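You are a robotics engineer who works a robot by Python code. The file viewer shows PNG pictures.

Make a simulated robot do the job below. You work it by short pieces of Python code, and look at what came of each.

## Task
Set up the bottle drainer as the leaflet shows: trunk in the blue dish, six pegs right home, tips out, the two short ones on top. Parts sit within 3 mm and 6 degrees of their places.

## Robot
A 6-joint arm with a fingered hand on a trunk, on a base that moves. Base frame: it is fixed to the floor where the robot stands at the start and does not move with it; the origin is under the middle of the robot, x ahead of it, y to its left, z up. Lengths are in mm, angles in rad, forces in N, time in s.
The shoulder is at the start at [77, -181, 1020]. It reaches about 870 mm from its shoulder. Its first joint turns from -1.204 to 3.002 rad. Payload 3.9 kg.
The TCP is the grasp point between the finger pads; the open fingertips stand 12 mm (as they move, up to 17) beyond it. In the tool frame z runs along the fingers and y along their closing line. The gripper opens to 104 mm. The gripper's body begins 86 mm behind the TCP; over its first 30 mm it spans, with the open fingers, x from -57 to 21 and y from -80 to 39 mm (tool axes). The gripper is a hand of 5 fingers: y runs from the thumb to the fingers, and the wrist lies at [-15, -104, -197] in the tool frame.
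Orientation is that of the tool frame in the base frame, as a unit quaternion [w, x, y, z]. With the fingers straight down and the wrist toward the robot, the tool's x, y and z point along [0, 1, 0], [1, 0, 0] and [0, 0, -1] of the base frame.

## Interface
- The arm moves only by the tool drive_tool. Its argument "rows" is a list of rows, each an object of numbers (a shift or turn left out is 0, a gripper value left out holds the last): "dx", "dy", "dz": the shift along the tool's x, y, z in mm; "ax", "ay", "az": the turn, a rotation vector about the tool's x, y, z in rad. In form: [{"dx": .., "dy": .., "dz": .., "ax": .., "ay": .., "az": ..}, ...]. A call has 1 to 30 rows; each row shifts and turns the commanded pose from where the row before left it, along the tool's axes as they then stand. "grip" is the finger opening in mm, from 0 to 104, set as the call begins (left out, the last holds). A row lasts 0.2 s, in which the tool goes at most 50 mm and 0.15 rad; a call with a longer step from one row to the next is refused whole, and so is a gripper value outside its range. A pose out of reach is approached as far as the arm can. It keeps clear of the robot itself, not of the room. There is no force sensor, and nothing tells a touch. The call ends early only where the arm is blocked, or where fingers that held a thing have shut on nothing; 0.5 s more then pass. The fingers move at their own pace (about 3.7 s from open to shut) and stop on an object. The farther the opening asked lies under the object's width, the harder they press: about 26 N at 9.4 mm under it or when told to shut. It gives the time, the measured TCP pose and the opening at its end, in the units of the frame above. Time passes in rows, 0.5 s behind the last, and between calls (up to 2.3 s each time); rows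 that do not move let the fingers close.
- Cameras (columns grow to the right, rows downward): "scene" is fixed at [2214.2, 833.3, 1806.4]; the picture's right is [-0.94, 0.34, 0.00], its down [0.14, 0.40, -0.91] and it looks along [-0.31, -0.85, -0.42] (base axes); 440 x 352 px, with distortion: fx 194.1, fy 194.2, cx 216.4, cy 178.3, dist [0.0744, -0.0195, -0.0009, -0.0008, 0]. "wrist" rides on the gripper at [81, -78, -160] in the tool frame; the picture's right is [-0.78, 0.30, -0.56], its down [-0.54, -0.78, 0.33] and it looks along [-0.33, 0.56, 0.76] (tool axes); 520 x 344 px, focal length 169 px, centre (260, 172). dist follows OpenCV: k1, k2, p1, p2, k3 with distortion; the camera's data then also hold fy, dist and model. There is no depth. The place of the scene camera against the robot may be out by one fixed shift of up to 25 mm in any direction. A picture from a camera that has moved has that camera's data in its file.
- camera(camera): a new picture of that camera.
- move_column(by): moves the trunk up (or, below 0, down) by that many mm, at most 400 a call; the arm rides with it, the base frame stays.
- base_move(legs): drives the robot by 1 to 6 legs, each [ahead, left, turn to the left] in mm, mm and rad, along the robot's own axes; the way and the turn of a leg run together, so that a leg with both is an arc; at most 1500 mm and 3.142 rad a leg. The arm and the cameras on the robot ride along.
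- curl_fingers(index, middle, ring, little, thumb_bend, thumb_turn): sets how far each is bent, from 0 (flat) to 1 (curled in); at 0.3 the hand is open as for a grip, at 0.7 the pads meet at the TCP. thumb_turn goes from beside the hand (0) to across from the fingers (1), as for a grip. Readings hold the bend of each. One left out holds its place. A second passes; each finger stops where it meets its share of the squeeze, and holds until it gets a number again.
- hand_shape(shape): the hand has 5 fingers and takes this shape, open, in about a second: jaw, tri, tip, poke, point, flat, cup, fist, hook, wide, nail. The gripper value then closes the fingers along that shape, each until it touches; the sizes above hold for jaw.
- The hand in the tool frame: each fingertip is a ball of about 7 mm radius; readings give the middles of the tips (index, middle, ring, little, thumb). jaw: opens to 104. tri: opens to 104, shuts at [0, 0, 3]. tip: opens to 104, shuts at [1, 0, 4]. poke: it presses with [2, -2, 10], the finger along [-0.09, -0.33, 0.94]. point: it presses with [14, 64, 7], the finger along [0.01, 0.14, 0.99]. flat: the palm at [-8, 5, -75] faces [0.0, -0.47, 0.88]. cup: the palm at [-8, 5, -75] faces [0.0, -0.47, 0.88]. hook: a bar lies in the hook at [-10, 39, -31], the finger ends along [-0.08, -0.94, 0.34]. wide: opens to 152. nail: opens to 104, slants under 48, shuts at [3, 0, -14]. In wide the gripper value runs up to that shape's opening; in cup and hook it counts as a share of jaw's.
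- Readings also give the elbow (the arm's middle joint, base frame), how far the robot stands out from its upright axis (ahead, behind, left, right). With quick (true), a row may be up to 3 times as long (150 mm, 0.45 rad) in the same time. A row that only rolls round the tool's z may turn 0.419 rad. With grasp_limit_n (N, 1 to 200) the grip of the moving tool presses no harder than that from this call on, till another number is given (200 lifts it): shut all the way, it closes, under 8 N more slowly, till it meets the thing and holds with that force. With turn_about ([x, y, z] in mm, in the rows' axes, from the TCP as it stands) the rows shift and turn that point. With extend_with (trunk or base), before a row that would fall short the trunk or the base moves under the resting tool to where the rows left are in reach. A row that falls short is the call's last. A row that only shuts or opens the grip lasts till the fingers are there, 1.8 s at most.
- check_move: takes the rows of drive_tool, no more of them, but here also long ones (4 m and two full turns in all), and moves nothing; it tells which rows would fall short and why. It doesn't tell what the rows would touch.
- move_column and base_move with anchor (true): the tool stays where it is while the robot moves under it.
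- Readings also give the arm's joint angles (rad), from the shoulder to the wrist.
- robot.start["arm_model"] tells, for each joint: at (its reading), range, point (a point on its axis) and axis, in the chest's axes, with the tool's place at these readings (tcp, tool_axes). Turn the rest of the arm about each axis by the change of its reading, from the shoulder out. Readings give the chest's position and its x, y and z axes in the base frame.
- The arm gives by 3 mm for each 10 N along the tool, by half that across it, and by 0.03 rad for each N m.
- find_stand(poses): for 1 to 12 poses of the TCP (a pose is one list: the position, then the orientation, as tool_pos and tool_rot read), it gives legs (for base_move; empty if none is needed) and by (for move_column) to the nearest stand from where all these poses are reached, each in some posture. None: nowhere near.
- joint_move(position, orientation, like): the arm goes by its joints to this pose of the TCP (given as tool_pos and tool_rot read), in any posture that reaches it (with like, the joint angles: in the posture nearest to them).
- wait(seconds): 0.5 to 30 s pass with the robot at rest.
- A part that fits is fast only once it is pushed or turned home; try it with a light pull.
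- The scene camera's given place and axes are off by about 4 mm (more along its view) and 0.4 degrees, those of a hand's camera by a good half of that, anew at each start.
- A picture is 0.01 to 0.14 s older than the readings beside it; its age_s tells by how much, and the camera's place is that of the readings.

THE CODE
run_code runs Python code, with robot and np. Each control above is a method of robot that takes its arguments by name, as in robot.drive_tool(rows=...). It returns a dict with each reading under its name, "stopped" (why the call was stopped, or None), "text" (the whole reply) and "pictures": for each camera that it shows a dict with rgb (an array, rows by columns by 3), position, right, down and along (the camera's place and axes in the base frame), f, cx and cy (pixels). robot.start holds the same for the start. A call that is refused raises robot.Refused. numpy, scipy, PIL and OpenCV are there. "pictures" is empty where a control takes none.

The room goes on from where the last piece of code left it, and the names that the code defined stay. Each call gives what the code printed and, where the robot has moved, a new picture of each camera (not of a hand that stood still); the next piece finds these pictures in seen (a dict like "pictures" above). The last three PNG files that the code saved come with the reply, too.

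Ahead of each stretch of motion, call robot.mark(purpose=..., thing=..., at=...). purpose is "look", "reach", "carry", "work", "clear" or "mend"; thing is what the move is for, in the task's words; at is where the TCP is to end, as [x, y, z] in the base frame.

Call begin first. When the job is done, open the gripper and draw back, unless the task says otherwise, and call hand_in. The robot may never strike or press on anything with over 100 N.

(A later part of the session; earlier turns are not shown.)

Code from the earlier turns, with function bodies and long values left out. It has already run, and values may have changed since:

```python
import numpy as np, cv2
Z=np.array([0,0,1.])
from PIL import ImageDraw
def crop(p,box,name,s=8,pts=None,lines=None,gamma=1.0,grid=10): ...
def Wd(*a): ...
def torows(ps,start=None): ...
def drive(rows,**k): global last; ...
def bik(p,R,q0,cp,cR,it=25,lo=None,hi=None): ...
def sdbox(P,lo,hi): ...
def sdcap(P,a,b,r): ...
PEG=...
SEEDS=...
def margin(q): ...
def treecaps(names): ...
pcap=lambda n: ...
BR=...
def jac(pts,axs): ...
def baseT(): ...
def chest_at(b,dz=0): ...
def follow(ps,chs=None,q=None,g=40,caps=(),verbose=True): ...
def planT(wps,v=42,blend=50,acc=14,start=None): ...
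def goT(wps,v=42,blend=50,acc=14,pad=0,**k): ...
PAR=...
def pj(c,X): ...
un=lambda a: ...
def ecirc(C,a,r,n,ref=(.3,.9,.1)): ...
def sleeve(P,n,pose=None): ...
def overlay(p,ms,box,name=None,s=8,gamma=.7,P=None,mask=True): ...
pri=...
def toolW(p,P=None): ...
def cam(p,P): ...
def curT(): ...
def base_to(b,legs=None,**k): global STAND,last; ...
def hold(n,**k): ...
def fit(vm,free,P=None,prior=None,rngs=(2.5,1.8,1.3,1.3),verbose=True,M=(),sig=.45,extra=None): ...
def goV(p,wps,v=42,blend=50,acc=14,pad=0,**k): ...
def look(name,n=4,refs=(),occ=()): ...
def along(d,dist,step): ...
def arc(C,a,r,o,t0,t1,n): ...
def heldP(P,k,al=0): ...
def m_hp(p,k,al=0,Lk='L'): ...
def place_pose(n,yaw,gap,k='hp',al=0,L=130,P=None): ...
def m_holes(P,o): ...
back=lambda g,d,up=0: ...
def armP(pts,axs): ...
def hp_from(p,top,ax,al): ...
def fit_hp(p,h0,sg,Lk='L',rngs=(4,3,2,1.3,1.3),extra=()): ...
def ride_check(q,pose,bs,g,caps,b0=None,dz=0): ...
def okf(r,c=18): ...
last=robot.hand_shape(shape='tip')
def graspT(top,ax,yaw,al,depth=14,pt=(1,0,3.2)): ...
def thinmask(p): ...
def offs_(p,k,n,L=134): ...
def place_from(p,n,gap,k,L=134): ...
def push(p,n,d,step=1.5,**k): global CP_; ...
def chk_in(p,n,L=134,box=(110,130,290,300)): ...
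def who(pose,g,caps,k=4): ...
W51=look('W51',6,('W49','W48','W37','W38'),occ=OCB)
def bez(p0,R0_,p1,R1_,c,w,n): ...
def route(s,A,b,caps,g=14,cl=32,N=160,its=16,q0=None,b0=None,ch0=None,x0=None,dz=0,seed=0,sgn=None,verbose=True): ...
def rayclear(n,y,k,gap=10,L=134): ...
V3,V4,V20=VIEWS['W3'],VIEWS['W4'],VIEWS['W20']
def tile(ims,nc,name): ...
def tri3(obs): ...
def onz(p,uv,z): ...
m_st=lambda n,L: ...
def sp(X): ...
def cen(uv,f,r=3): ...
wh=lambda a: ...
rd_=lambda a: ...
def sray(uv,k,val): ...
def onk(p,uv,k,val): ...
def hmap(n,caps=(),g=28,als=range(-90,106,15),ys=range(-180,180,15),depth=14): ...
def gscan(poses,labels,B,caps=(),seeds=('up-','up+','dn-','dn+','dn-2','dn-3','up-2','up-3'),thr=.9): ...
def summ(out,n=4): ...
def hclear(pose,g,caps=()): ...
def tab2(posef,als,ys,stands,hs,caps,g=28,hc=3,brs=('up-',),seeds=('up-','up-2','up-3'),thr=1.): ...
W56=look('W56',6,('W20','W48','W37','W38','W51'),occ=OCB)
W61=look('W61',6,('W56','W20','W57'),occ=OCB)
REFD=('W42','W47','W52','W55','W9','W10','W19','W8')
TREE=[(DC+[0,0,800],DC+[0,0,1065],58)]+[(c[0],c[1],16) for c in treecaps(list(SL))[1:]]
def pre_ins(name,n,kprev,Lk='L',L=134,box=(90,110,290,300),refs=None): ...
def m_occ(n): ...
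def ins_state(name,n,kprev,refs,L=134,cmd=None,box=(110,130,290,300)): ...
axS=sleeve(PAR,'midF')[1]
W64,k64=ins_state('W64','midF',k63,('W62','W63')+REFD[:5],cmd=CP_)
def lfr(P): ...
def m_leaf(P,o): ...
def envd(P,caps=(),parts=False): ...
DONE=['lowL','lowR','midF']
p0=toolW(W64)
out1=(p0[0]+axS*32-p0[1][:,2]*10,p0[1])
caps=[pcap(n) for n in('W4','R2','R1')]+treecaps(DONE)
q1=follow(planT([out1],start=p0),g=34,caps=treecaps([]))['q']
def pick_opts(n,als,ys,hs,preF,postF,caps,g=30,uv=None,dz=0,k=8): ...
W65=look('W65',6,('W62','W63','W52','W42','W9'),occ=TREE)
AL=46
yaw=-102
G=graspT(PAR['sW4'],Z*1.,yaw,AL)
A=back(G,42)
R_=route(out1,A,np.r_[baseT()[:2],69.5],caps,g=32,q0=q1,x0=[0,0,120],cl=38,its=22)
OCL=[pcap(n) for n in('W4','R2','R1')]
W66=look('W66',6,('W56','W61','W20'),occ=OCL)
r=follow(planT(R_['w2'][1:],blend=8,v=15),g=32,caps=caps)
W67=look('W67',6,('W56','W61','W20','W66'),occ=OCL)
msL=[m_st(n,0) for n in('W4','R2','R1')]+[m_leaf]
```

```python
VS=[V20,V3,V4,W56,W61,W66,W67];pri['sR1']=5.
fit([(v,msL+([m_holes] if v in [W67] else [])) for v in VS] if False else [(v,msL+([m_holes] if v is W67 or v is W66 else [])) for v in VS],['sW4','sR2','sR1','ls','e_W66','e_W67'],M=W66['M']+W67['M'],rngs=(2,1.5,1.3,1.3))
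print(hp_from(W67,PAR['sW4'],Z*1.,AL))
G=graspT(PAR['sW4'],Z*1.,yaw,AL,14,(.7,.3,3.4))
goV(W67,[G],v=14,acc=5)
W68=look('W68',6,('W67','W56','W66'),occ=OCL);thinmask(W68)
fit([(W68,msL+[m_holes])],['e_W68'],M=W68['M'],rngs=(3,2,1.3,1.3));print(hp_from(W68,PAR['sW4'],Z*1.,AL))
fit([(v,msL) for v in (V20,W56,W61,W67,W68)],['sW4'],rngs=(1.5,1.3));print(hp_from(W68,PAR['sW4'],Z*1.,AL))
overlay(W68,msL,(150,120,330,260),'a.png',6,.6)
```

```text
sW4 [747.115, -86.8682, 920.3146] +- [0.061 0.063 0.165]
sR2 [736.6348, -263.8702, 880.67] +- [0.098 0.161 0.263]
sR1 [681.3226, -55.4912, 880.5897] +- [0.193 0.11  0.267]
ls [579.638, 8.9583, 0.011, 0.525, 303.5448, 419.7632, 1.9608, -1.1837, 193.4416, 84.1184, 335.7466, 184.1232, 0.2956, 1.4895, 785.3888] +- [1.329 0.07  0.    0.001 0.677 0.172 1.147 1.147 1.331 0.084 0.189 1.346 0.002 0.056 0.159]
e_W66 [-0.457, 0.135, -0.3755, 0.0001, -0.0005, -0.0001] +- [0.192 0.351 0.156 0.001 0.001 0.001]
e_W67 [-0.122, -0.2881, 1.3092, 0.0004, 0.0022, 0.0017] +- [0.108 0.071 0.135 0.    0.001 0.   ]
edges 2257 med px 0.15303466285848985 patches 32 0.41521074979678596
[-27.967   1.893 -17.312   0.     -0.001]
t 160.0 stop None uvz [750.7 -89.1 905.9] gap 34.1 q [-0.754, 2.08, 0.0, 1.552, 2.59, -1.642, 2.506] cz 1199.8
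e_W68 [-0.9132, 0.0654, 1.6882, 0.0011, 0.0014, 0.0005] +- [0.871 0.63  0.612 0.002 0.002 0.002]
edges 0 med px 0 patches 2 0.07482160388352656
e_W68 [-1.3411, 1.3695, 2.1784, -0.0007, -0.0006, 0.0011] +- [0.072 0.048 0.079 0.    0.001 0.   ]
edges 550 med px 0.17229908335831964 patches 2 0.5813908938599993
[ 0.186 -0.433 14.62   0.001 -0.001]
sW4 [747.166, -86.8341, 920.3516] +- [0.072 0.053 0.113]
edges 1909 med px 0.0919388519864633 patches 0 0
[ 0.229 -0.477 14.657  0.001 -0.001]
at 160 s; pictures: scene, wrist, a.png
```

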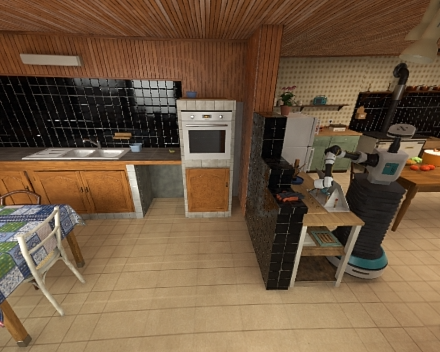

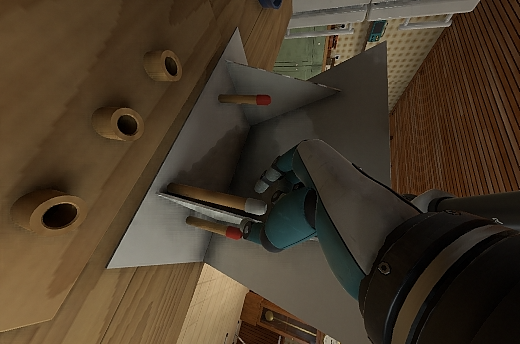

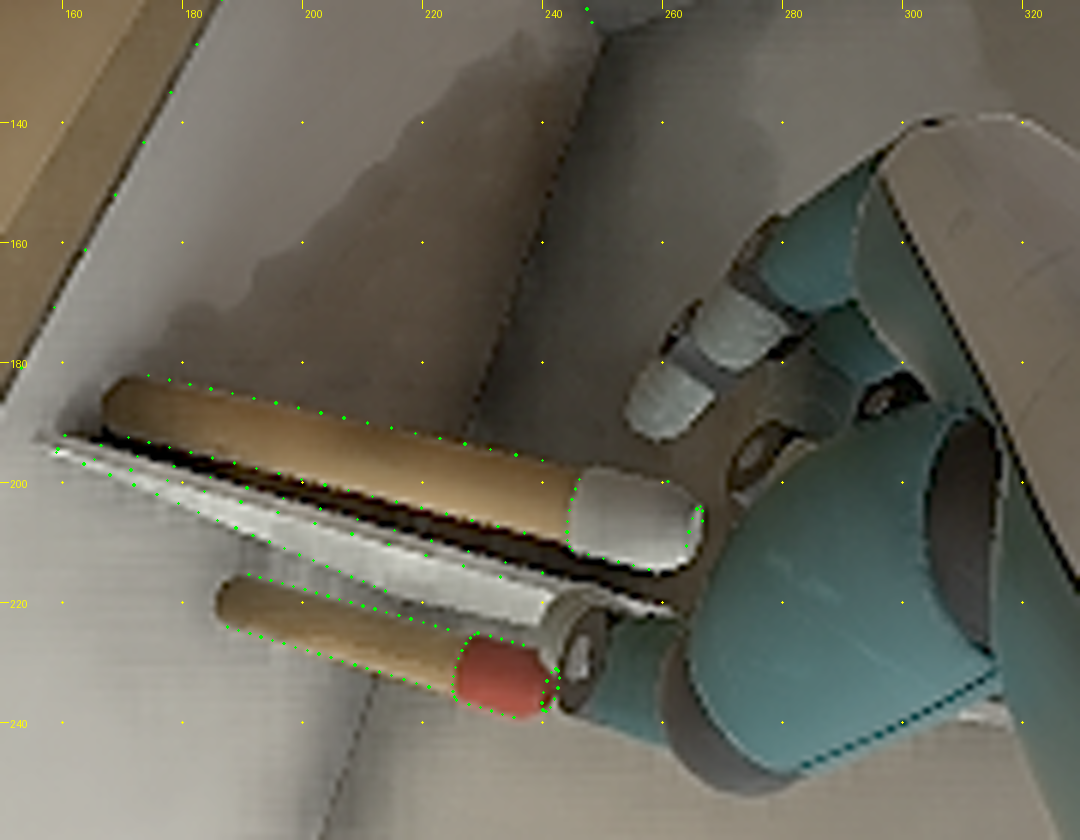

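```python
hold(1,grip=0,grasp_limit_n=8)
def lookL(name,refs,ms):
    p=look(name,6,refs,occ=OCL);thinmask(p);fit([(p,ms)],['e_'+name],M=p['M'],rngs=(3,2,1.3,1.3));return p
msR=[m_st(n,0) for n in('R2','R1')]+[m_leaf,m_holes]
W69=lookL('W69',('W68','W67'),msR);k69=fit_hp(W69,hp_from(W69,PAR['sW4'],Z*1.,AL),[2,3,.3,.03,.03],Lk=130)
overlay(W69,[m_hp(W69,k69,AL,130)],(150,120,330,260),'a.png',6,.6);print(last['fingertips'])
```

```text
t 161.7 stop None uvz [750.9 -89.1 906.3] gap 8.8 q [-0.752, 2.079, 0.0, 1.552, 2.59, -1.642, 2.506] cz 1199.8
e_W69 [-0.7358, 0.6147, 1.7294, 0.0014, 0.0013, 0.0001] +- [0.867 0.572 0.609 0.002 0.002 0.002]
edges 0 med px 0 patches 2 0.5502972299962943
e_W69 [-1.2533, 1.3964, 2.0937, -0.0006, -0.0004, 0.0008] +- [0.074 0.053 0.089 0.    0.001 0.   ]
edges 493 med px 0.17890233876582726 patches 2 0.19198077212620962
hpW69 [-0.7545, -2.3837, 14.5133, 0.0054, -0.002] +- [0.827 0.414 0.257 0.021 0.009]
edges 55 med px 0.10340576788281253 patches 0 0
[[2.0, 8.8, 4.7], [-8.8, -3.0, -52.6], [-24.8, -7.4, -59.6], [-36.2, -7.2, -66.1], [0.2, -15.6, 3.6]]
at 162 s; pictures: scene, wrist, a.png
```

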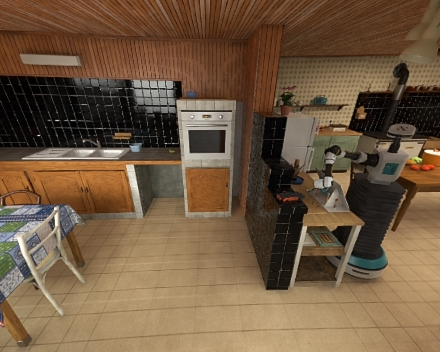

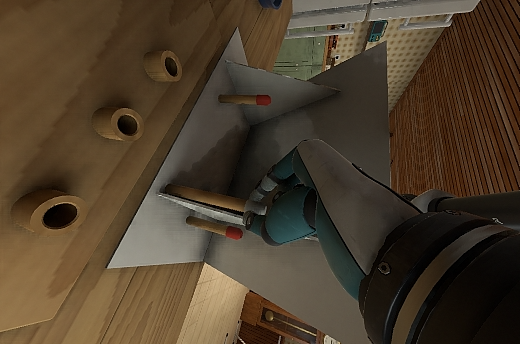

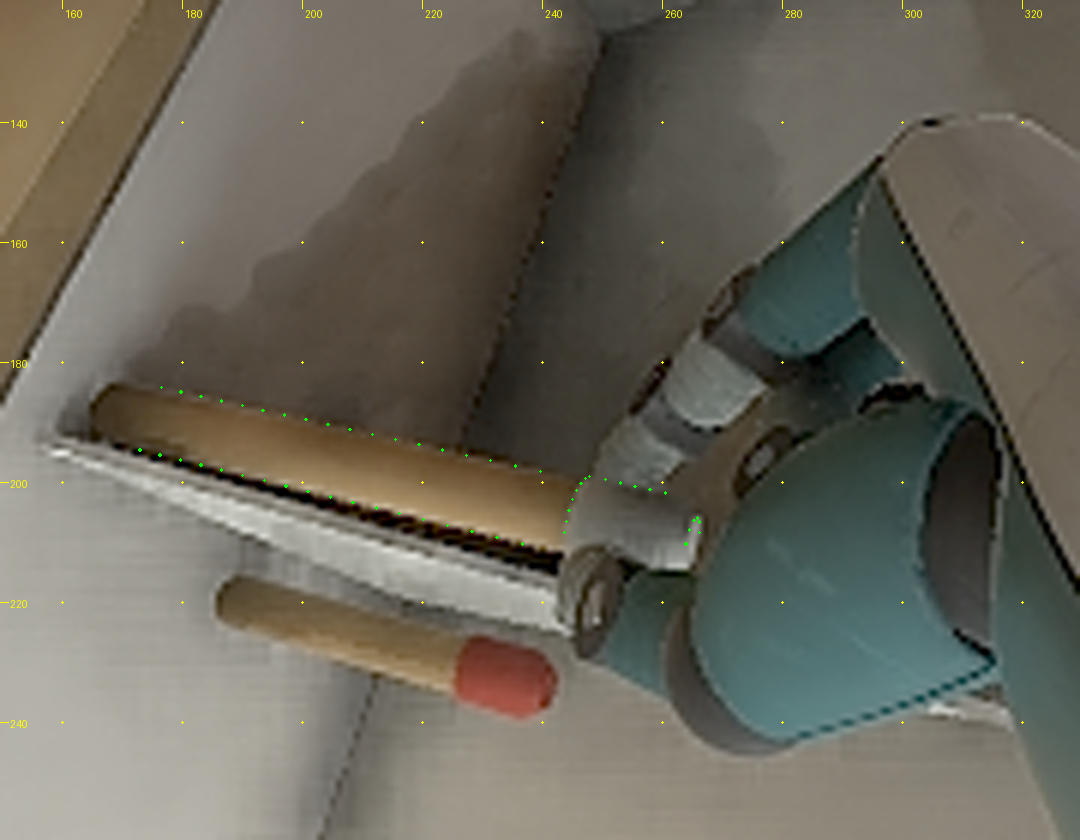

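```python
r_=robot.camera(camera='wrist');print({k:r_.get(k) for k in('time','finger_gap','fingertips','bend')})
W70=lookL('W70',('W68','W67'),msR);k70=fit_hp(W70,PAR[k69],[3,3,.5,.03,.03],Lk='L')
tile([overlay(v,[m_hp(v,k,AL,130)],(225,175,295,240),None,10,.55) for v,k in((W69,k69),(W70,k70))]+[crop(v,(225,175,295,240),None,10,gamma=.55) for v in(W68,W51)],2,'a.png')
```

```text
{'time': None, 'finger_gap': None, 'fingertips': None, 'bend': None}
e_W70 [-0.7475, 0.57, 1.7202, 0.0014, 0.0013, 0.0002] +- [0.868 0.573 0.609 0.002 0.002 0.002]
edges 0 med px 0 patches 2 0.5416170873936963
e_W70 [-1.2681, 1.3953, 2.0739, -0.0006, -0.0004, 0.0009] +- [0.074 0.053 0.089 0.    0.001 0.   ]
edges 493 med px 0.18266486614216473 patches 2 0.09688170148236372
hpW70 [-0.4309, -2.3243, 14.5646, 0.0169, -0.0142] +- [1.055 0.499 0.374 0.007 0.004]
edges 68 med px 0.13647535144522419 patches 0 0
at 162 s; pictures: a.png
```

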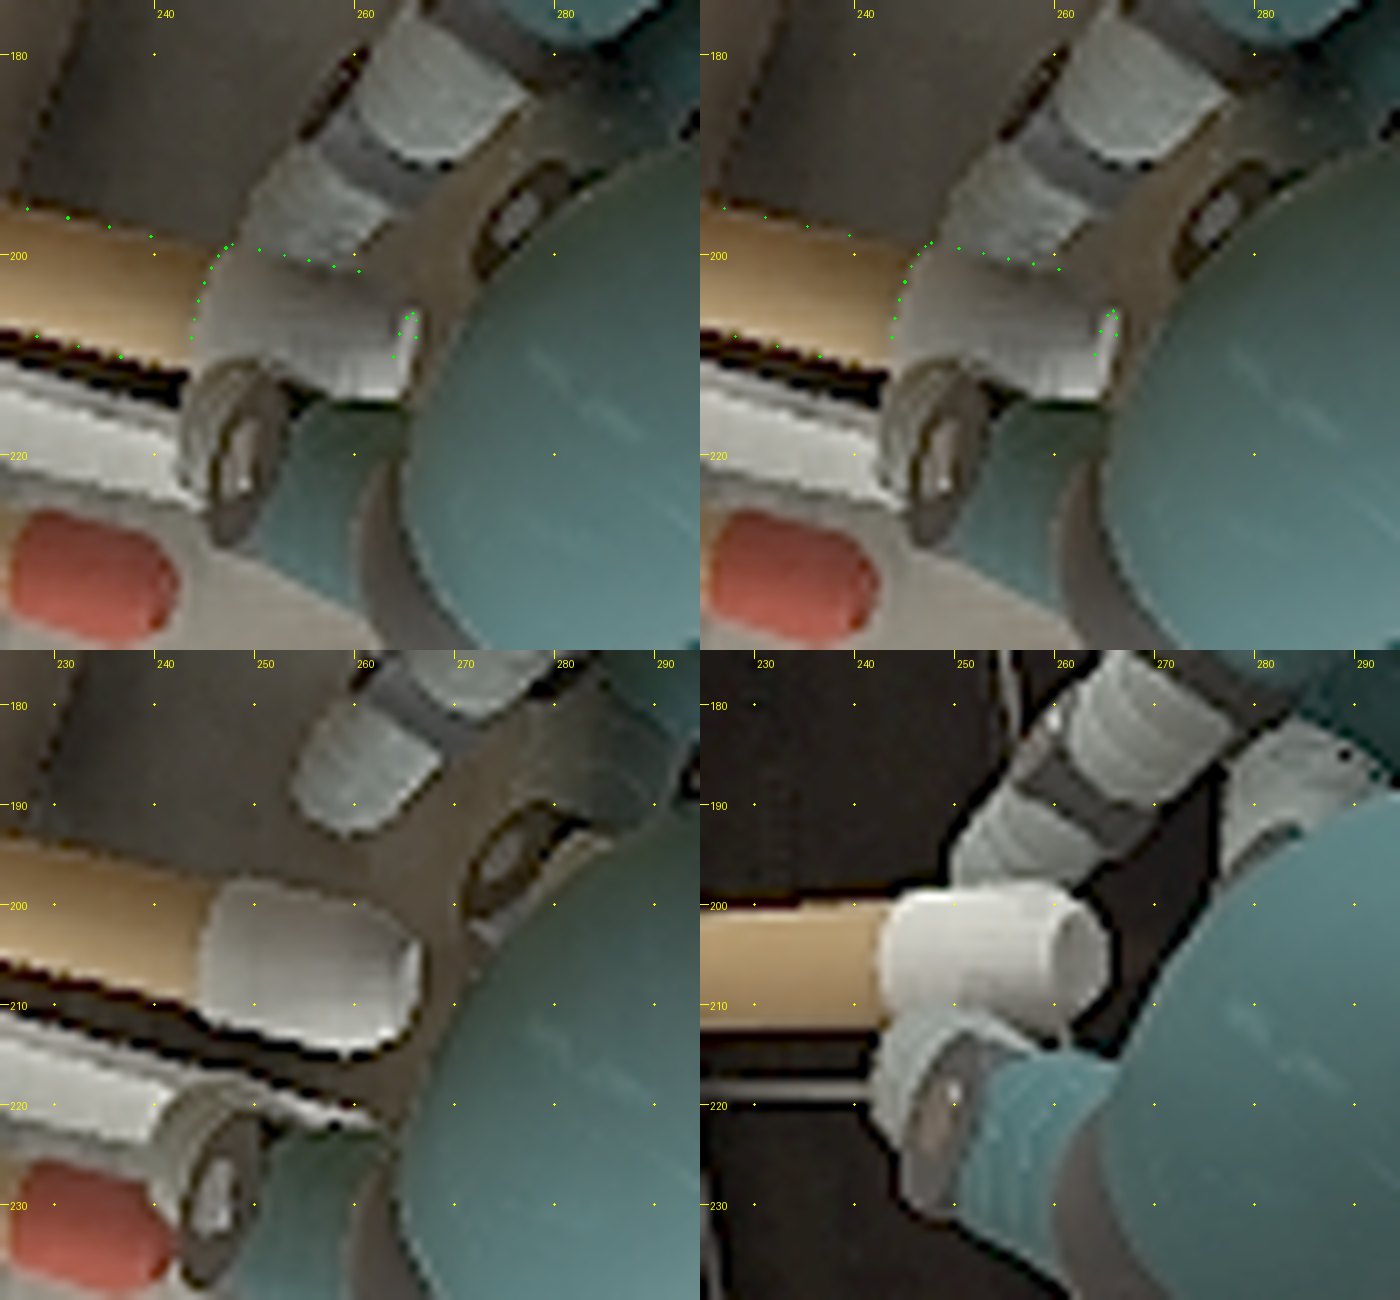

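```python
p0=toolW(W70)
robot.mark(purpose='carry',thing='long peg',at=Wd(*place_pose('midB',5,-29,k70,AL,134)[0]).tolist())
goV(W70,[(p0[0]+[2,-1,9],p0[1]),(p0[0]+[22,-8,32],p0[1])],v=10,acc=3.5,blend=6,grip=0)
W71=lookL('W71',('W68','W67'),msR);k71=fit_hp(W71,PAR[k70],[1,.5,.5,.05,.05])
overlay(W71,[m_hp(W71,k71,AL)],(150,120,330,260),'a.png',6,.6);print(last['fingertips'])
s=curT();HELD=heldP(PAR,k71,AL)+(134,);capsP=treecaps(DONE)+[pcap(n) for n in('R2','R1')];RT={}
print([(y,rayclear('midB',y,k71)) for y in range(-30,61,15)])
def place_opts(n,k,ys,hs,caps,L=134,uvs=(None,),dz=0,top=8):
    global HELD;H_=HELD;HELD=None;res=[]
    for y in ys:
        ps=[place_pose(n,y,g,k,AL,L) for g in(30,-5,-38)];hc=min(hclear(x,34,caps) for x in ps)
        for uv in uvs:
          L_=[]
          for h in hs:
            b=np.r_[baseT()[:2] if uv is None else uv,h];q,e,pts,axs=bik(np.array([x[0] for x in ps]),np.array([x[1] for x in ps]),SEEDS['up-'],*chest_at(b,dz),25,*BR['up'])
            if e.max()>.005: continue
            P,r=armP(pts,axs);ca=(envd(P,caps)-r).min();L_.append((min(ca/25,margin(q).min()/.12,jac(pts,axs).min()/.1),y,b[1],h,hc,ca,margin(q).min(),jac(pts,axs).min(),q[-1]))
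          if L_: res.append(max(L_,key=lambda x:x[0]))
    for x in res: print(np.round(x[:8],2),x[8].round(2))
    HELD=H_;return res
_=place_opts('midB',k71,range(-20,41,10),range(15,50),capsP,uvs=(None,(250,-230)))
```

```text
t 163.4 stop None uvz [773.3 -95.6 939.2] gap 7.6 q [-0.616, 2.002, 0.0, 1.515, 2.513, -1.789, 2.55] cz 1199.8
e_W71 [-0.8279, 0.5087, 1.3049, 0.0012, 0.0008, 0.0005] +- [0.793 0.563 0.657 0.002 0.002 0.002]
edges 0 med px 0 patches 3 0.45383727237964117
e_W71 [-1.2914, 0.5423, 1.1569, 0.0008, 0.0006, 0.0003] +- [0.093 0.067 0.098 0.    0.001 0.   ]
edges 508 med px 0.17798676974956176 patches 3 0.35567765281080727
hpW71 [-0.5489, -2.4789, 14.1687, 0.0139, -0.0245] +- [0.637 0.301 0.259 0.005 0.003]
edges 68 med px 0.08254100700753755 patches 0 0
[[2.0, 8.8, 4.7], [-9.0, -2.3, -58.8], [-25.4, -4.7, -65.2], [-37.7, -5.5, -69.7], [0.2, -15.6, 3.6]]
[(-30, 25), (-15, 25), (0, 25), (15, 25), (30, 25), (45, 23), (60, 15)]
[  -0.19  -20.   -230.     45.     -0.65   -4.84    0.03    0.07] [-0.73  1.94  0.    1.14  1.46 -1.45  0.34]
[   0.73  -10.   -168.15   42.      3.9    18.35    0.2     0.08] [-0.48  1.78  0.    1.16  1.25 -1.41  0.12]
[   0.65  -10.   -230.     37.      3.9    16.13    0.08    0.11] [-0.81  2.16  0.    1.2   1.64 -1.24  0.25]
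[   1.14    0.   -168.15   39.      8.98   37.01    0.35    0.11] [-0.37  1.76  0.    1.24  1.25 -1.35 -0.  ]
[   1.41    0.   -230.     33.      8.98   35.44    0.17    0.14] [-0.77  2.21  0.    1.27  1.69 -1.11  0.14]
[   1.22   10.   -168.15   36.     14.46   55.34    0.41    0.12] [-0.34  1.79  0.    1.28  1.34 -1.26 -0.13]
[   1.7    10.   -230.     36.     14.46   50.42    0.37    0.17] [-0.46  1.94  0.    1.38  1.46 -1.2   0.03]
[   1.16   20.   -168.15   34.     20.15   72.1     0.43    0.12] [-0.27  1.78  0.    1.29  1.43 -1.19 -0.31]
[   1.64   20.   -230.     34.     20.15   66.39    0.36    0.16] [-0.4   1.93  0.    1.41  1.52 -1.12 -0.14]
[   0.97   30.   -168.15   32.     24.72   79.01    0.38    0.1 ] [-0.29  1.83  0.    1.26  1.62 -1.09 -0.52]
[   1.5    30.   -230.     32.     24.72   80.71    0.33    0.15] [-0.37  1.95  0.    1.39  1.67 -1.02 -0.34]
[   0.62   40.   -168.15   32.     29.29   75.82    0.23    0.06] [-0.18  1.78  0.    1.21  1.73 -1.12 -0.76]
[   1.34   40.   -230.     29.     29.29   87.27    0.26    0.13] [-0.47  2.07  0.    1.31  2.01 -0.88 -0.65]
at 163 s; pictures: scene, wrist, a.png
```

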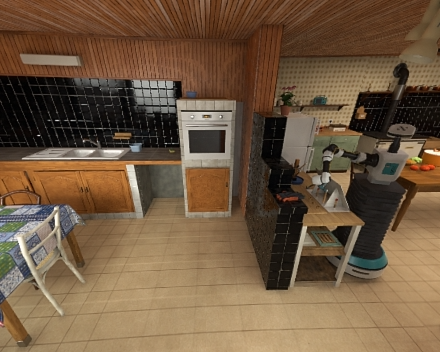

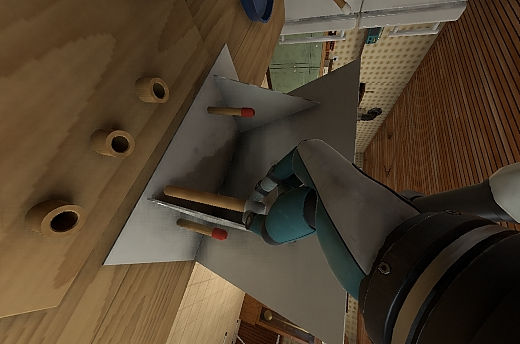

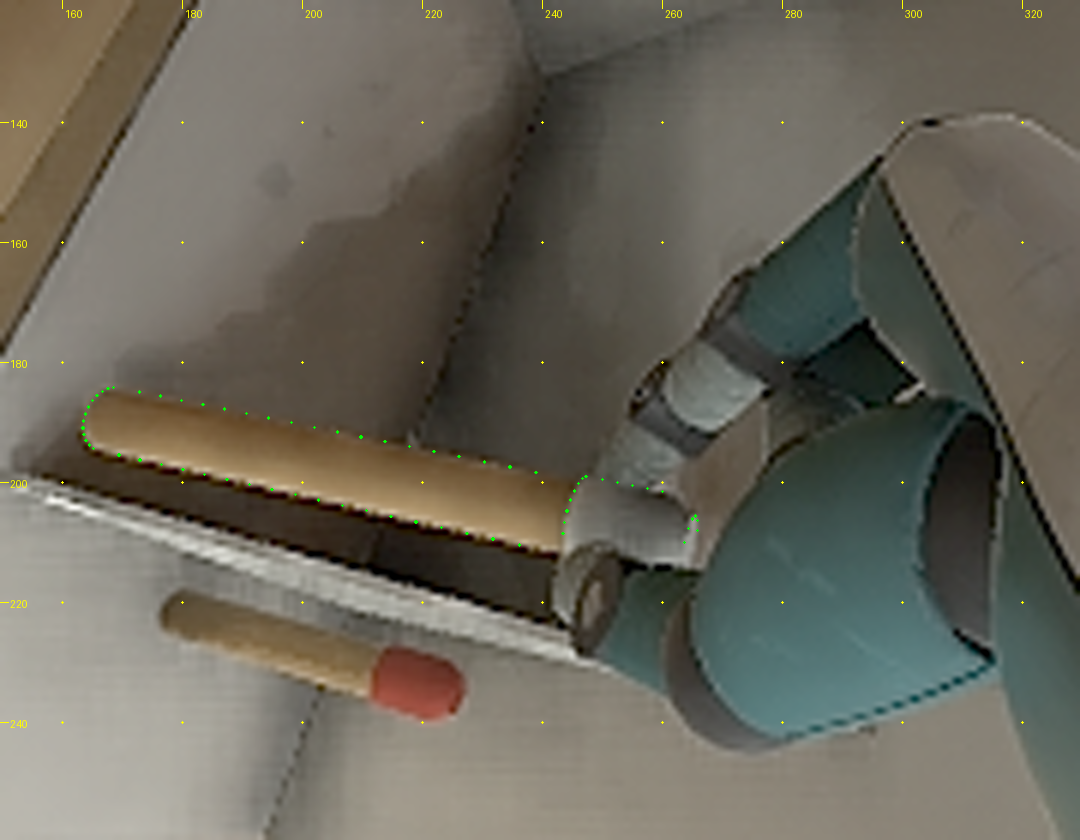

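```python
for y,h in((20,33),(30,31)):
    A=place_pose('midB',y,22,k71,AL,134);who(A,14,capsP)
    RT[y]=route(s,A,(252,-235,h),capsP,x0=[30,0,160],cl=36,its=24,N=200)
    H_=HELD;HELD=None;Bq=place_pose('midB',y,-38,k71,AL,134);follow(planT([Bq],start=A,v=15),chest_at(RT[y]['b']),RT[y]['q'],g=34,caps=capsP);who(Bq,34,capsP);HELD=H_
```

```text
[(11, 'c4', [82.0, -5.0, 81.0]), (25, 'wall', [-36.0, 16.0, -84.0]), (36, 'c0', [82.0, -5.0, 81.0]), (70, 'c5', [82.0, -5.0, 81.0])]
cost 1049 pen 0.0 ride at [ 913.  -32. 1105.]
{'err': 0.0, 'marg': 0.144, 'sig': 0.195, 'arm': 67.605, 'hand': 18.965, 'dq': 0.141} q [-0.67  2.42  0.    1.2   2.12 -1.66  0.8 ]
16 rows
{'err': 0.0, 'marg': 0.141, 'sig': 0.179, 'arm': 52.947, 'hand': 11.134, 'dq': 0.118} q [-0.65  2.21  0.    1.11  1.97 -1.01 -0.37]
13 rows
{'err': 0.0, 'marg': 0.383, 'sig': 0.186, 'arm': 74.499, 'hand': 31.117, 'dq': 0.095} q [-0.45  1.99  0.    1.42  1.57 -1.08 -0.12]
[(51, 'c0', [-0.0, -33.0, -27.0]), (64, 'wall', [-36.0, 16.0, -84.0]), (65, 'c4', [-0.0, -24.0, 3.0]), (75, 'c6', [-0.0, -24.0, 3.0])]
[(11, 'c4', [82.0, -5.0, 81.0]), (30, 'wall', [-45.0, 26.0, -70.0]), (36, 'c0', [82.0, -5.0, 81.0]), (70, 'c5', [82.0, -5.0, 81.0])]
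cost 1114 pen 0.0 ride at [ 914.  -27. 1112.]
{'err': 0.0, 'marg': 0.153, 'sig': 0.195, 'arm': 67.997, 'hand': 19.074, 'dq': 0.133} q [-0.59  2.41  0.    1.27  2.08 -1.61  0.78]
17 rows
{'err': 0.0, 'marg': 0.145, 'sig': 0.163, 'arm': 70.024, 'hand': 11.134, 'dq': 0.147} q [-0.65  2.24  0.    1.07  2.17 -0.95 -0.62]
13 rows
{'err': 0.0, 'marg': 0.357, 'sig': 0.169, 'arm': 88.587, 'hand': 35.687, 'dq': 0.107} q [-0.42  2.    0.    1.41  1.72 -0.98 -0.33]
[(48, 'c0', [-0.0, -38.0, -42.0]), (65, 'c4', [0.0, -24.0, 3.0]), (68, 'wall', [-45.0, 26.0, -70.0]), (75, 'c6', [0.0, -24.0, 3.0])]
at 163 s; pictures: none, as the robot has not moved
```

```python
yaw=20;R_=RT[20]
r=follow(planT(R_['w1'],blend=0,v=12),g=14,caps=capsP);assert okf(r,12)
print('ride',ride_check(r['q'],R_['w1'][-1],[baseT()+(R_['b']-baseT())*t for t in np.linspace(0,1,50)],14,capsP))
goT(R_['w1'],blend=0,v=38,acc=9)
base_to(R_['b'])
W72=look('W72',6,REFD+('W62',),occ=TREE);k72=fit_hp(W72,PAR[k71],[.5,.5,.5,.06,.06],rngs=(6,4,3,2,1.3,1.3))
assert np.abs(PAR[k72]-PAR[k71])[3:].max()<.07
w2=R_['w2'][1:-1]+[place_pose('midB',yaw,24,k72,AL,134),place_pose('midB',yaw,16,k72,AL,134)]
r=follow(planT(w2[:-1],blend=8,v=12,start=toolW(W72)),g=14,caps=capsP);assert okf(r,8)
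goV(W72,w2,blend=8,v=34,acc=8)
W73,k73=pre_ins('W73','midB',k72,refs=REFD+('W62','W72'))
```

```text
{'err': 0.0, 'marg': 0.144, 'sig': 0.196, 'arm': 67.523, 'hand': 19.04, 'dq': 0.086} q [-0.67  2.42  0.    1.2   2.12 -1.66  0.8 ]
ride 46.78680715058253
t 167.5 stop None uvz [ 912.8  -32.5 1105.2] gap 8.0 q [-0.627, 2.412, 0.0, 1.241, 2.108, -1.665, 0.829] cz 1198.3
t 170.0 stop None uvz [ 854.6 -528.9 1104.6] gap 7.8 q [-0.625, 2.41, 0.0, 1.243, 2.107, -1.667, 0.831] cz 1199.4
base [ 249.  -233.5   33.1]
e_W72 [-0.8584, 0.2631, 1.9607, 0.0023, 0.0, -0.0002] +- [0.158 0.247 0.118 0.001 0.    0.   ]
edges 0 med px 0 patches 73 0.48348770804595553
hpW72 [-0.412, -2.3344, 13.7149, 0.0245, 0.0133] +- [0.428 0.236 0.223 0.004 0.003]
edges 68 med px 0.1709193735899975 patches 0 0
{'err': 0.0, 'marg': 0.147, 'sig': 0.174, 'arm': 52.752, 'hand': 13.641, 'dq': 0.05} q [-0.69  2.24  0.    1.07  2.02 -1.03 -0.42]
t 174.3 stop None uvz [ 968.8 -622.4 1044. ] gap 7.8 q [-0.646, 2.21, 0.0, 1.138, 1.943, -1.037, -0.367] cz 1199.4
e_W73 [-0.5754, -0.8172, 2.006, 0.0011, 0.0018, -0.0005] +- [0.274 0.127 0.116 0.001 0.001 0.   ]
edges 0 med px 0 patches 96 0.5977559961307684
hpW73 [-0.5073, -2.4513, 13.5739, 0.0155, 0.0164] +- [0.429 0.24  0.213 0.004 0.003]
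edges 68 med px 0.1886442902969854 patches 0 0
midB gap 16.89 lateral [ 1.18  -2.362 -0.998] angle deg [-0.345 -0.134  0.288]
tp [830.2874, -625.2017, 1057.3796] +- [0.285 0.241 0.173]
tr [-0.0003, 0.0021, -0.003] +- [0.001 0.001 0.002]
e_W73 [-0.5274, -0.859, 1.9481, 0.0011, 0.0018, -0.0003] +- [0.255 0.117 0.106 0.001 0.001 0.   ]
hpW73 [-0.5133, -2.4041, 13.5691, 0.0151, 0.0159] +- [0.428 0.238 0.211 0.004 0.003]
edges 414 med px 0.20083891975564613 patches 96 0.6032794119235615
midB gap 17.72 lateral [ 1.681 -2.173 -1.418] angle deg [-0.293 -0.27   0.246]
at 174 s; pictures: scene, wrist, a.png
```

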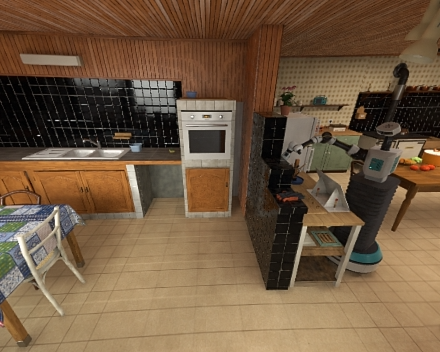

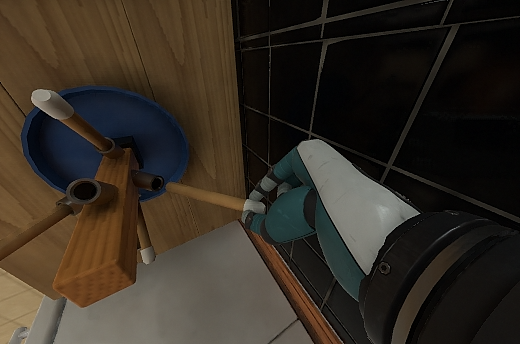

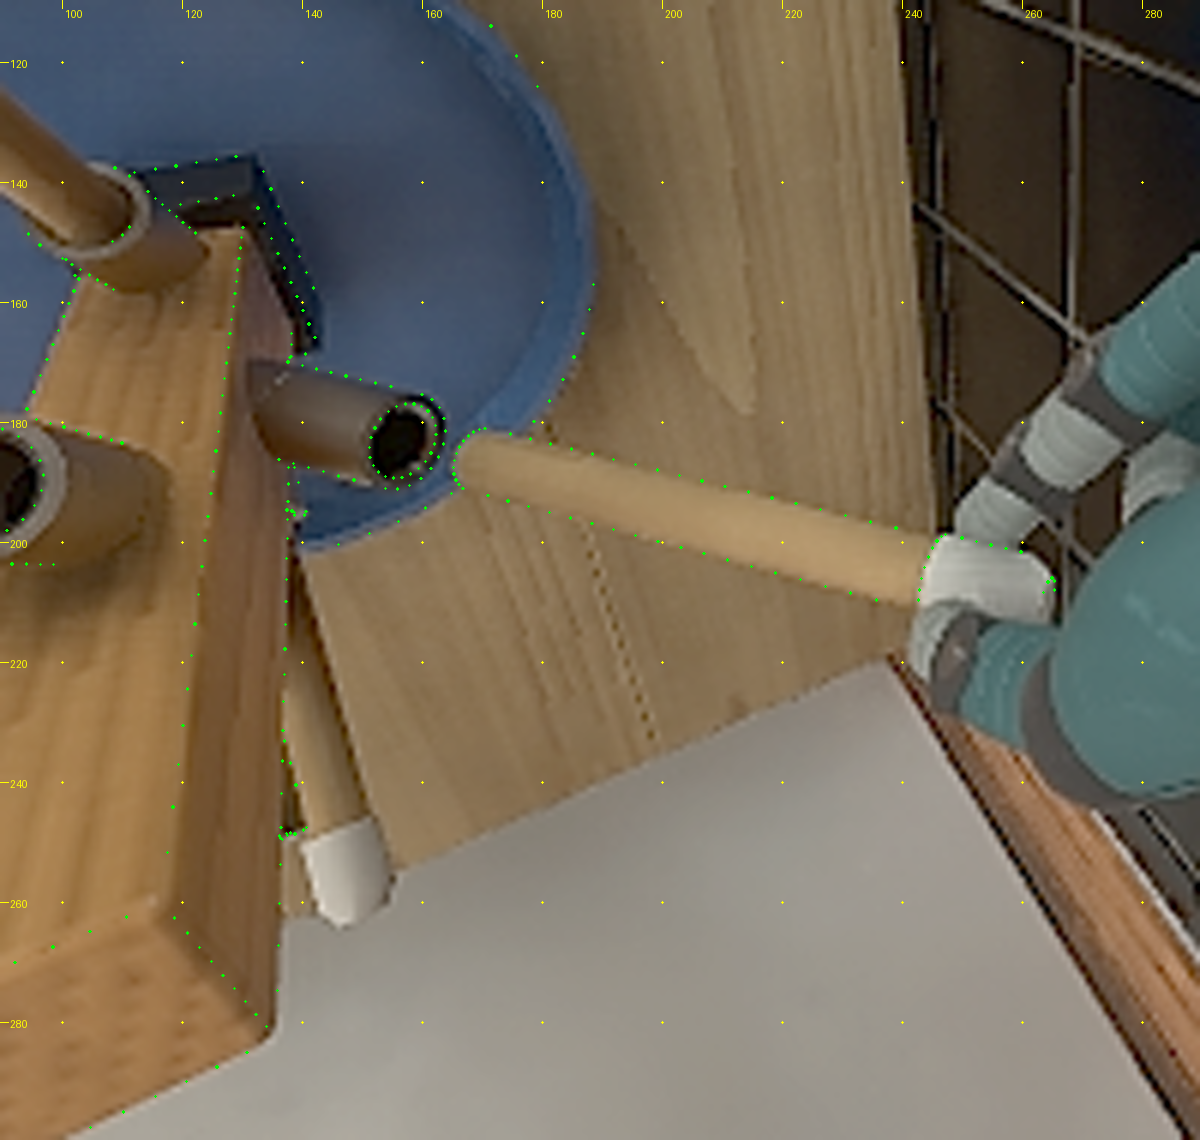

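```python
def calL(n,views,L0):
    for v in views:
        c=cam(v,PAR);Ls=[]
        PAR['Lx']=np.array([L0*1.]);pri['Lx']=5.
        fit([(v,[lambda P,o:([arc(P['s'+n]-Z*P['Lx'][0],Z*1.,P['pg'][2],o,-75,75,13)],[])])],['Lx'],verbose=False);print(n,v['name'],PAR['Lx'].round(2),'view angle',np.degrees(np.arccos(un(c[0]-PAR['s'+n]+Z*L0)[2])).round())
calL('W4',[W67,W68,W56,V20,V3,W61],133);calL('R2',[W67,W68,W71,W56,V20,W61],94);calL('R1',[W67,W68,W71,W56],94)
for v in (W67,W68):
    h0=hp_from(v,PAR['sW4'],Z*1.,AL);print(h0);fit_hp(v,h0,[.5,.5,.5,.06,.06])
L0=PAR['L'].copy()
for L_ in(132,133,134):
    PAR['L']=np.array([L_*1.]);fit_hp(W73,PAR[k73],[.5,.5,.5,.06,.06]);offs_(W73,k73,'midB')
PAR['L']=L0;fit_hp(W73,PAR[k72],[.5,.5,.5,.06,.06]);offs_(W73,k73,'midB')
```

```text
W4 W67 [132.59] view angle 46.0
W4 W68 [132.56] view angle 47.0
W4 W56 [133.28] view angle 22.0
W4 W20 [131.11] view angle 11.0
W4 W3 [132.79] view angle 19.0
W4 W61 [130.53] view angle 18.0
R2 W67 [93.57] view angle 56.0
R2 W68 [93.77] view angle 59.0
R2 W71 [93.53] view angle 55.0
R2 W56 [92.88] view angle 35.0
R2 W20 [92.38] view angle 17.0
R2 W61 [93.28] view angle 35.0
R1 W67 [93.04] view angle 53.0
R1 W68 [93.13] view angle 55.0
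R1 W71 [93.13] view angle 53.0
R1 W56 [92.37] view angle 26.0
[-27.924   1.849 -17.275   0.     -0.001]
hpW67 [-27.8978, 1.7175, -17.2746, -0.0024, 0.002] +- [0.437 0.235 0.225 0.003 0.002]
edges 82 med px 0.07856633050175334 patches 0 0
[ 0.229 -0.477 14.657  0.001 -0.001]
hpW68 [0.1895, -0.5646, 14.6045, -0.0032, 0.002] +- [0.434 0.219 0.21  0.004 0.003]
edges 69 med px 0.08218016307792568 patches 0 0
hpW73 [-0.5893, -2.4301, 13.5446, 0.0239, 0.0124] +- [0.428 0.241 0.211 0.004 0.003]
edges 68 med px 0.18355967455002375 patches 0 0
midB gap 17.69 lateral [ 1.094 -1.4   -0.923] angle deg [ 0.018  0.096 -0.015]
hpW73 [-0.6738, -2.4075, 13.5207, 0.0168, 0.0167] +- [0.428 0.24  0.211 0.004 0.003]
edges 68 med px 0.184531674550115 patches 0 0
midB gap 17.67 lateral [ 1.731 -2.09  -1.46 ] angle deg [-0.207 -0.276  0.174]
hpW73 [-0.7637, -2.3842, 13.5213, 0.0094, 0.0204] +- [0.428 0.239 0.214 0.004 0.003]
edges 68 med px 0.1919238152753253 patches 0 0
midB gap 17.68 lateral [ 2.324 -2.855 -1.961] angle deg [-0.458 -0.62   0.384]
hpW73 [-0.5161, -2.4563, 13.5589, 0.0154, 0.0165] +- [0.428 0.239 0.21  0.004 0.003]
edges 68 med px 0.18405245293139352 patches 0 0
midB gap 17.71 lateral [ 1.678 -2.126 -1.415] angle deg [-0.268 -0.291  0.225]
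at 174 s; pictures: none, as the robot has not moved
```

```python
PAR['L']=np.array([132.6]);PAR['Lr']=np.array([93.4]);fit_hp(W73,PAR[k72],[.5,.5,.5,.06,.06]);offs_(W73,k73,'midB')
ps=[place_from(W73,'midB',g,k73) for g in (13,7,3,0,-3,-6.5,-11,-15)]
drive(torows(ps,toolW(W73)));CP_=ps[-1][0]
W74,k74=ins_state('W74','midB',k73,('W73','W72')+REFD[:5],cmd=CP_,box=(90,110,290,280));offs_(W74,k74,'midB')
```

```text
hpW73 [-0.511, -2.4476, 13.5714, 0.0192, 0.0153] +- [0.428 0.24  0.21  0.004 0.003]
edges 68 med px 0.19330605181268876 patches 0 0
midB gap 17.72 lateral [ 1.462 -1.745 -1.233] angle deg [-0.132 -0.153  0.111]
t 176.3 stop None uvz [ 946.2 -620.6 1021.9] gap 7.8 q [-0.518, 2.091, 0.0, 1.33, 1.721, -1.066, -0.211] cz 1199.4
e_W74 [-1.0121, -0.7144, 0.8945, 0.0004, 0.0022, 0.0005] +- [0.367 0.148 0.113 0.001 0.001 0.001]
edges 0 med px 0 patches 54 0.6184443266636146
hpW74 [-0.7416, -2.6086, 13.555, 0.013, 0.0214] +- [0.824 0.408 0.359 0.009 0.005]
tp [830.3363, -625.6386, 1057.1025] +- [0.101 0.201 0.142]
tr [-0.0002, 0.0011, 0.0014] +- [0.002 0.001 0.002]
edges 370 med px 0.19999999999707704 patches 0 0
depth 14.8 dish [ 830.116 -624.717  834.232    0.015] arm gives 0.13 [-0.892  0.492  0.916]
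midB gap -14.79 lateral [-0.047 -0.31   0.039] angle deg [-0.169 -0.685  0.142]
at 176 s; pictures: scene, wrist, a.png
```

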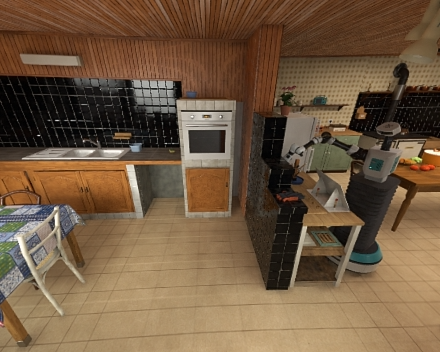

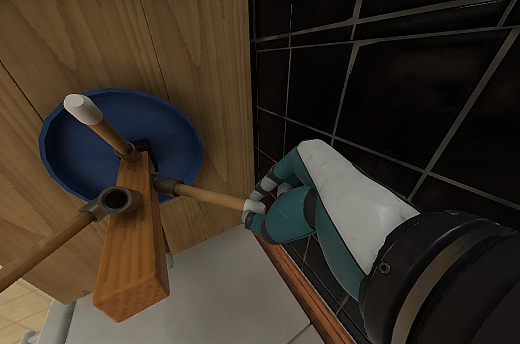

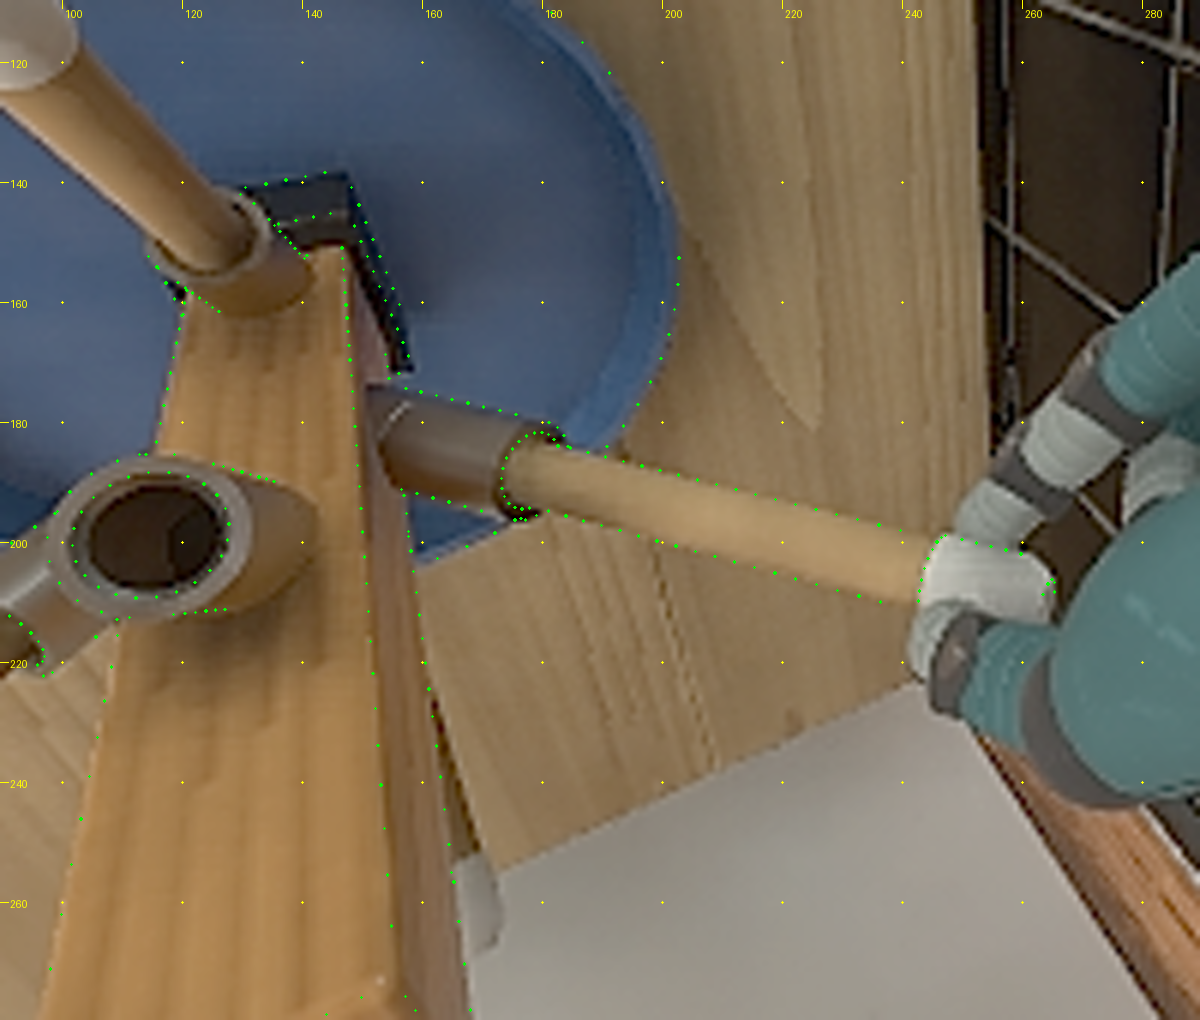

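```python
c=cam(W74,PAR);m_,a_=sleeve(PAR,'topL');box=(94,180,136,218);im=crop(W74,box,None,24,gamma=.45,grid=10);d=ImageDraw.Draw(im)
for dep,col in((25,(255,0,0)),(30,(0,255,0)),(35,(0,128,255)),(40,(255,255,0))):
    for uv in pj(c,ecirc(m_-a_*dep,a_,7.4,40)[0]): x,y=(uv[0]-box[0]+.5)*24,(uv[1]-box[1]+.5)*24;d.ellipse([x-2,y-2,x+2,y+2],fill=col)
im.save('b.png')
axS=sleeve(PAR,'midB')[1]
robot.mark(purpose='work',thing='long peg',at=Wd(*(CP_-axS*15)).tolist())
push(W74,'midB',20,step=3,grip=0,grasp_limit_n=15)
W75,k75=ins_state('W75','midB',k74,('W73','W74','W72')+REFD[:5],cmd=CP_,box=(90,110,290,280))
```

```text
t 178.2 stop None uvz [ 933.5 -619.2 1007.9] gap 6.4 q [-0.457, 2.016, 0.0, 1.414, 1.604, -1.096, -0.145] cz 1199.4
e_W75 [-0.444, -0.1445, 0.4969, -0.0036, -0.001, -0.0016] +- [0.325 0.137 0.107 0.001 0.001 0.   ]
edges 0 med px 0 patches 74 0.5045890387303358
hpW75 [-1.0797, -2.9161, 15.502, -0.0309, 0.0135] +- [0.907 0.512 0.631 0.011 0.007]
tp [831.8779, -628.9403, 1057.5226] +- [0.088 0.205 0.121]
tr [0.0154, 0.01, -0.0163] +- [0.002 0.001 0.002]
edges 366 med px 0.2924336218705405 patches 0 0
depth 32.35 dish [ 830.082 -624.215  834.232   -0.   ] arm gives 1.07 [-0.362  2.631  1.797]
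at 178 s; pictures: scene, wrist, b.png, a.png
```

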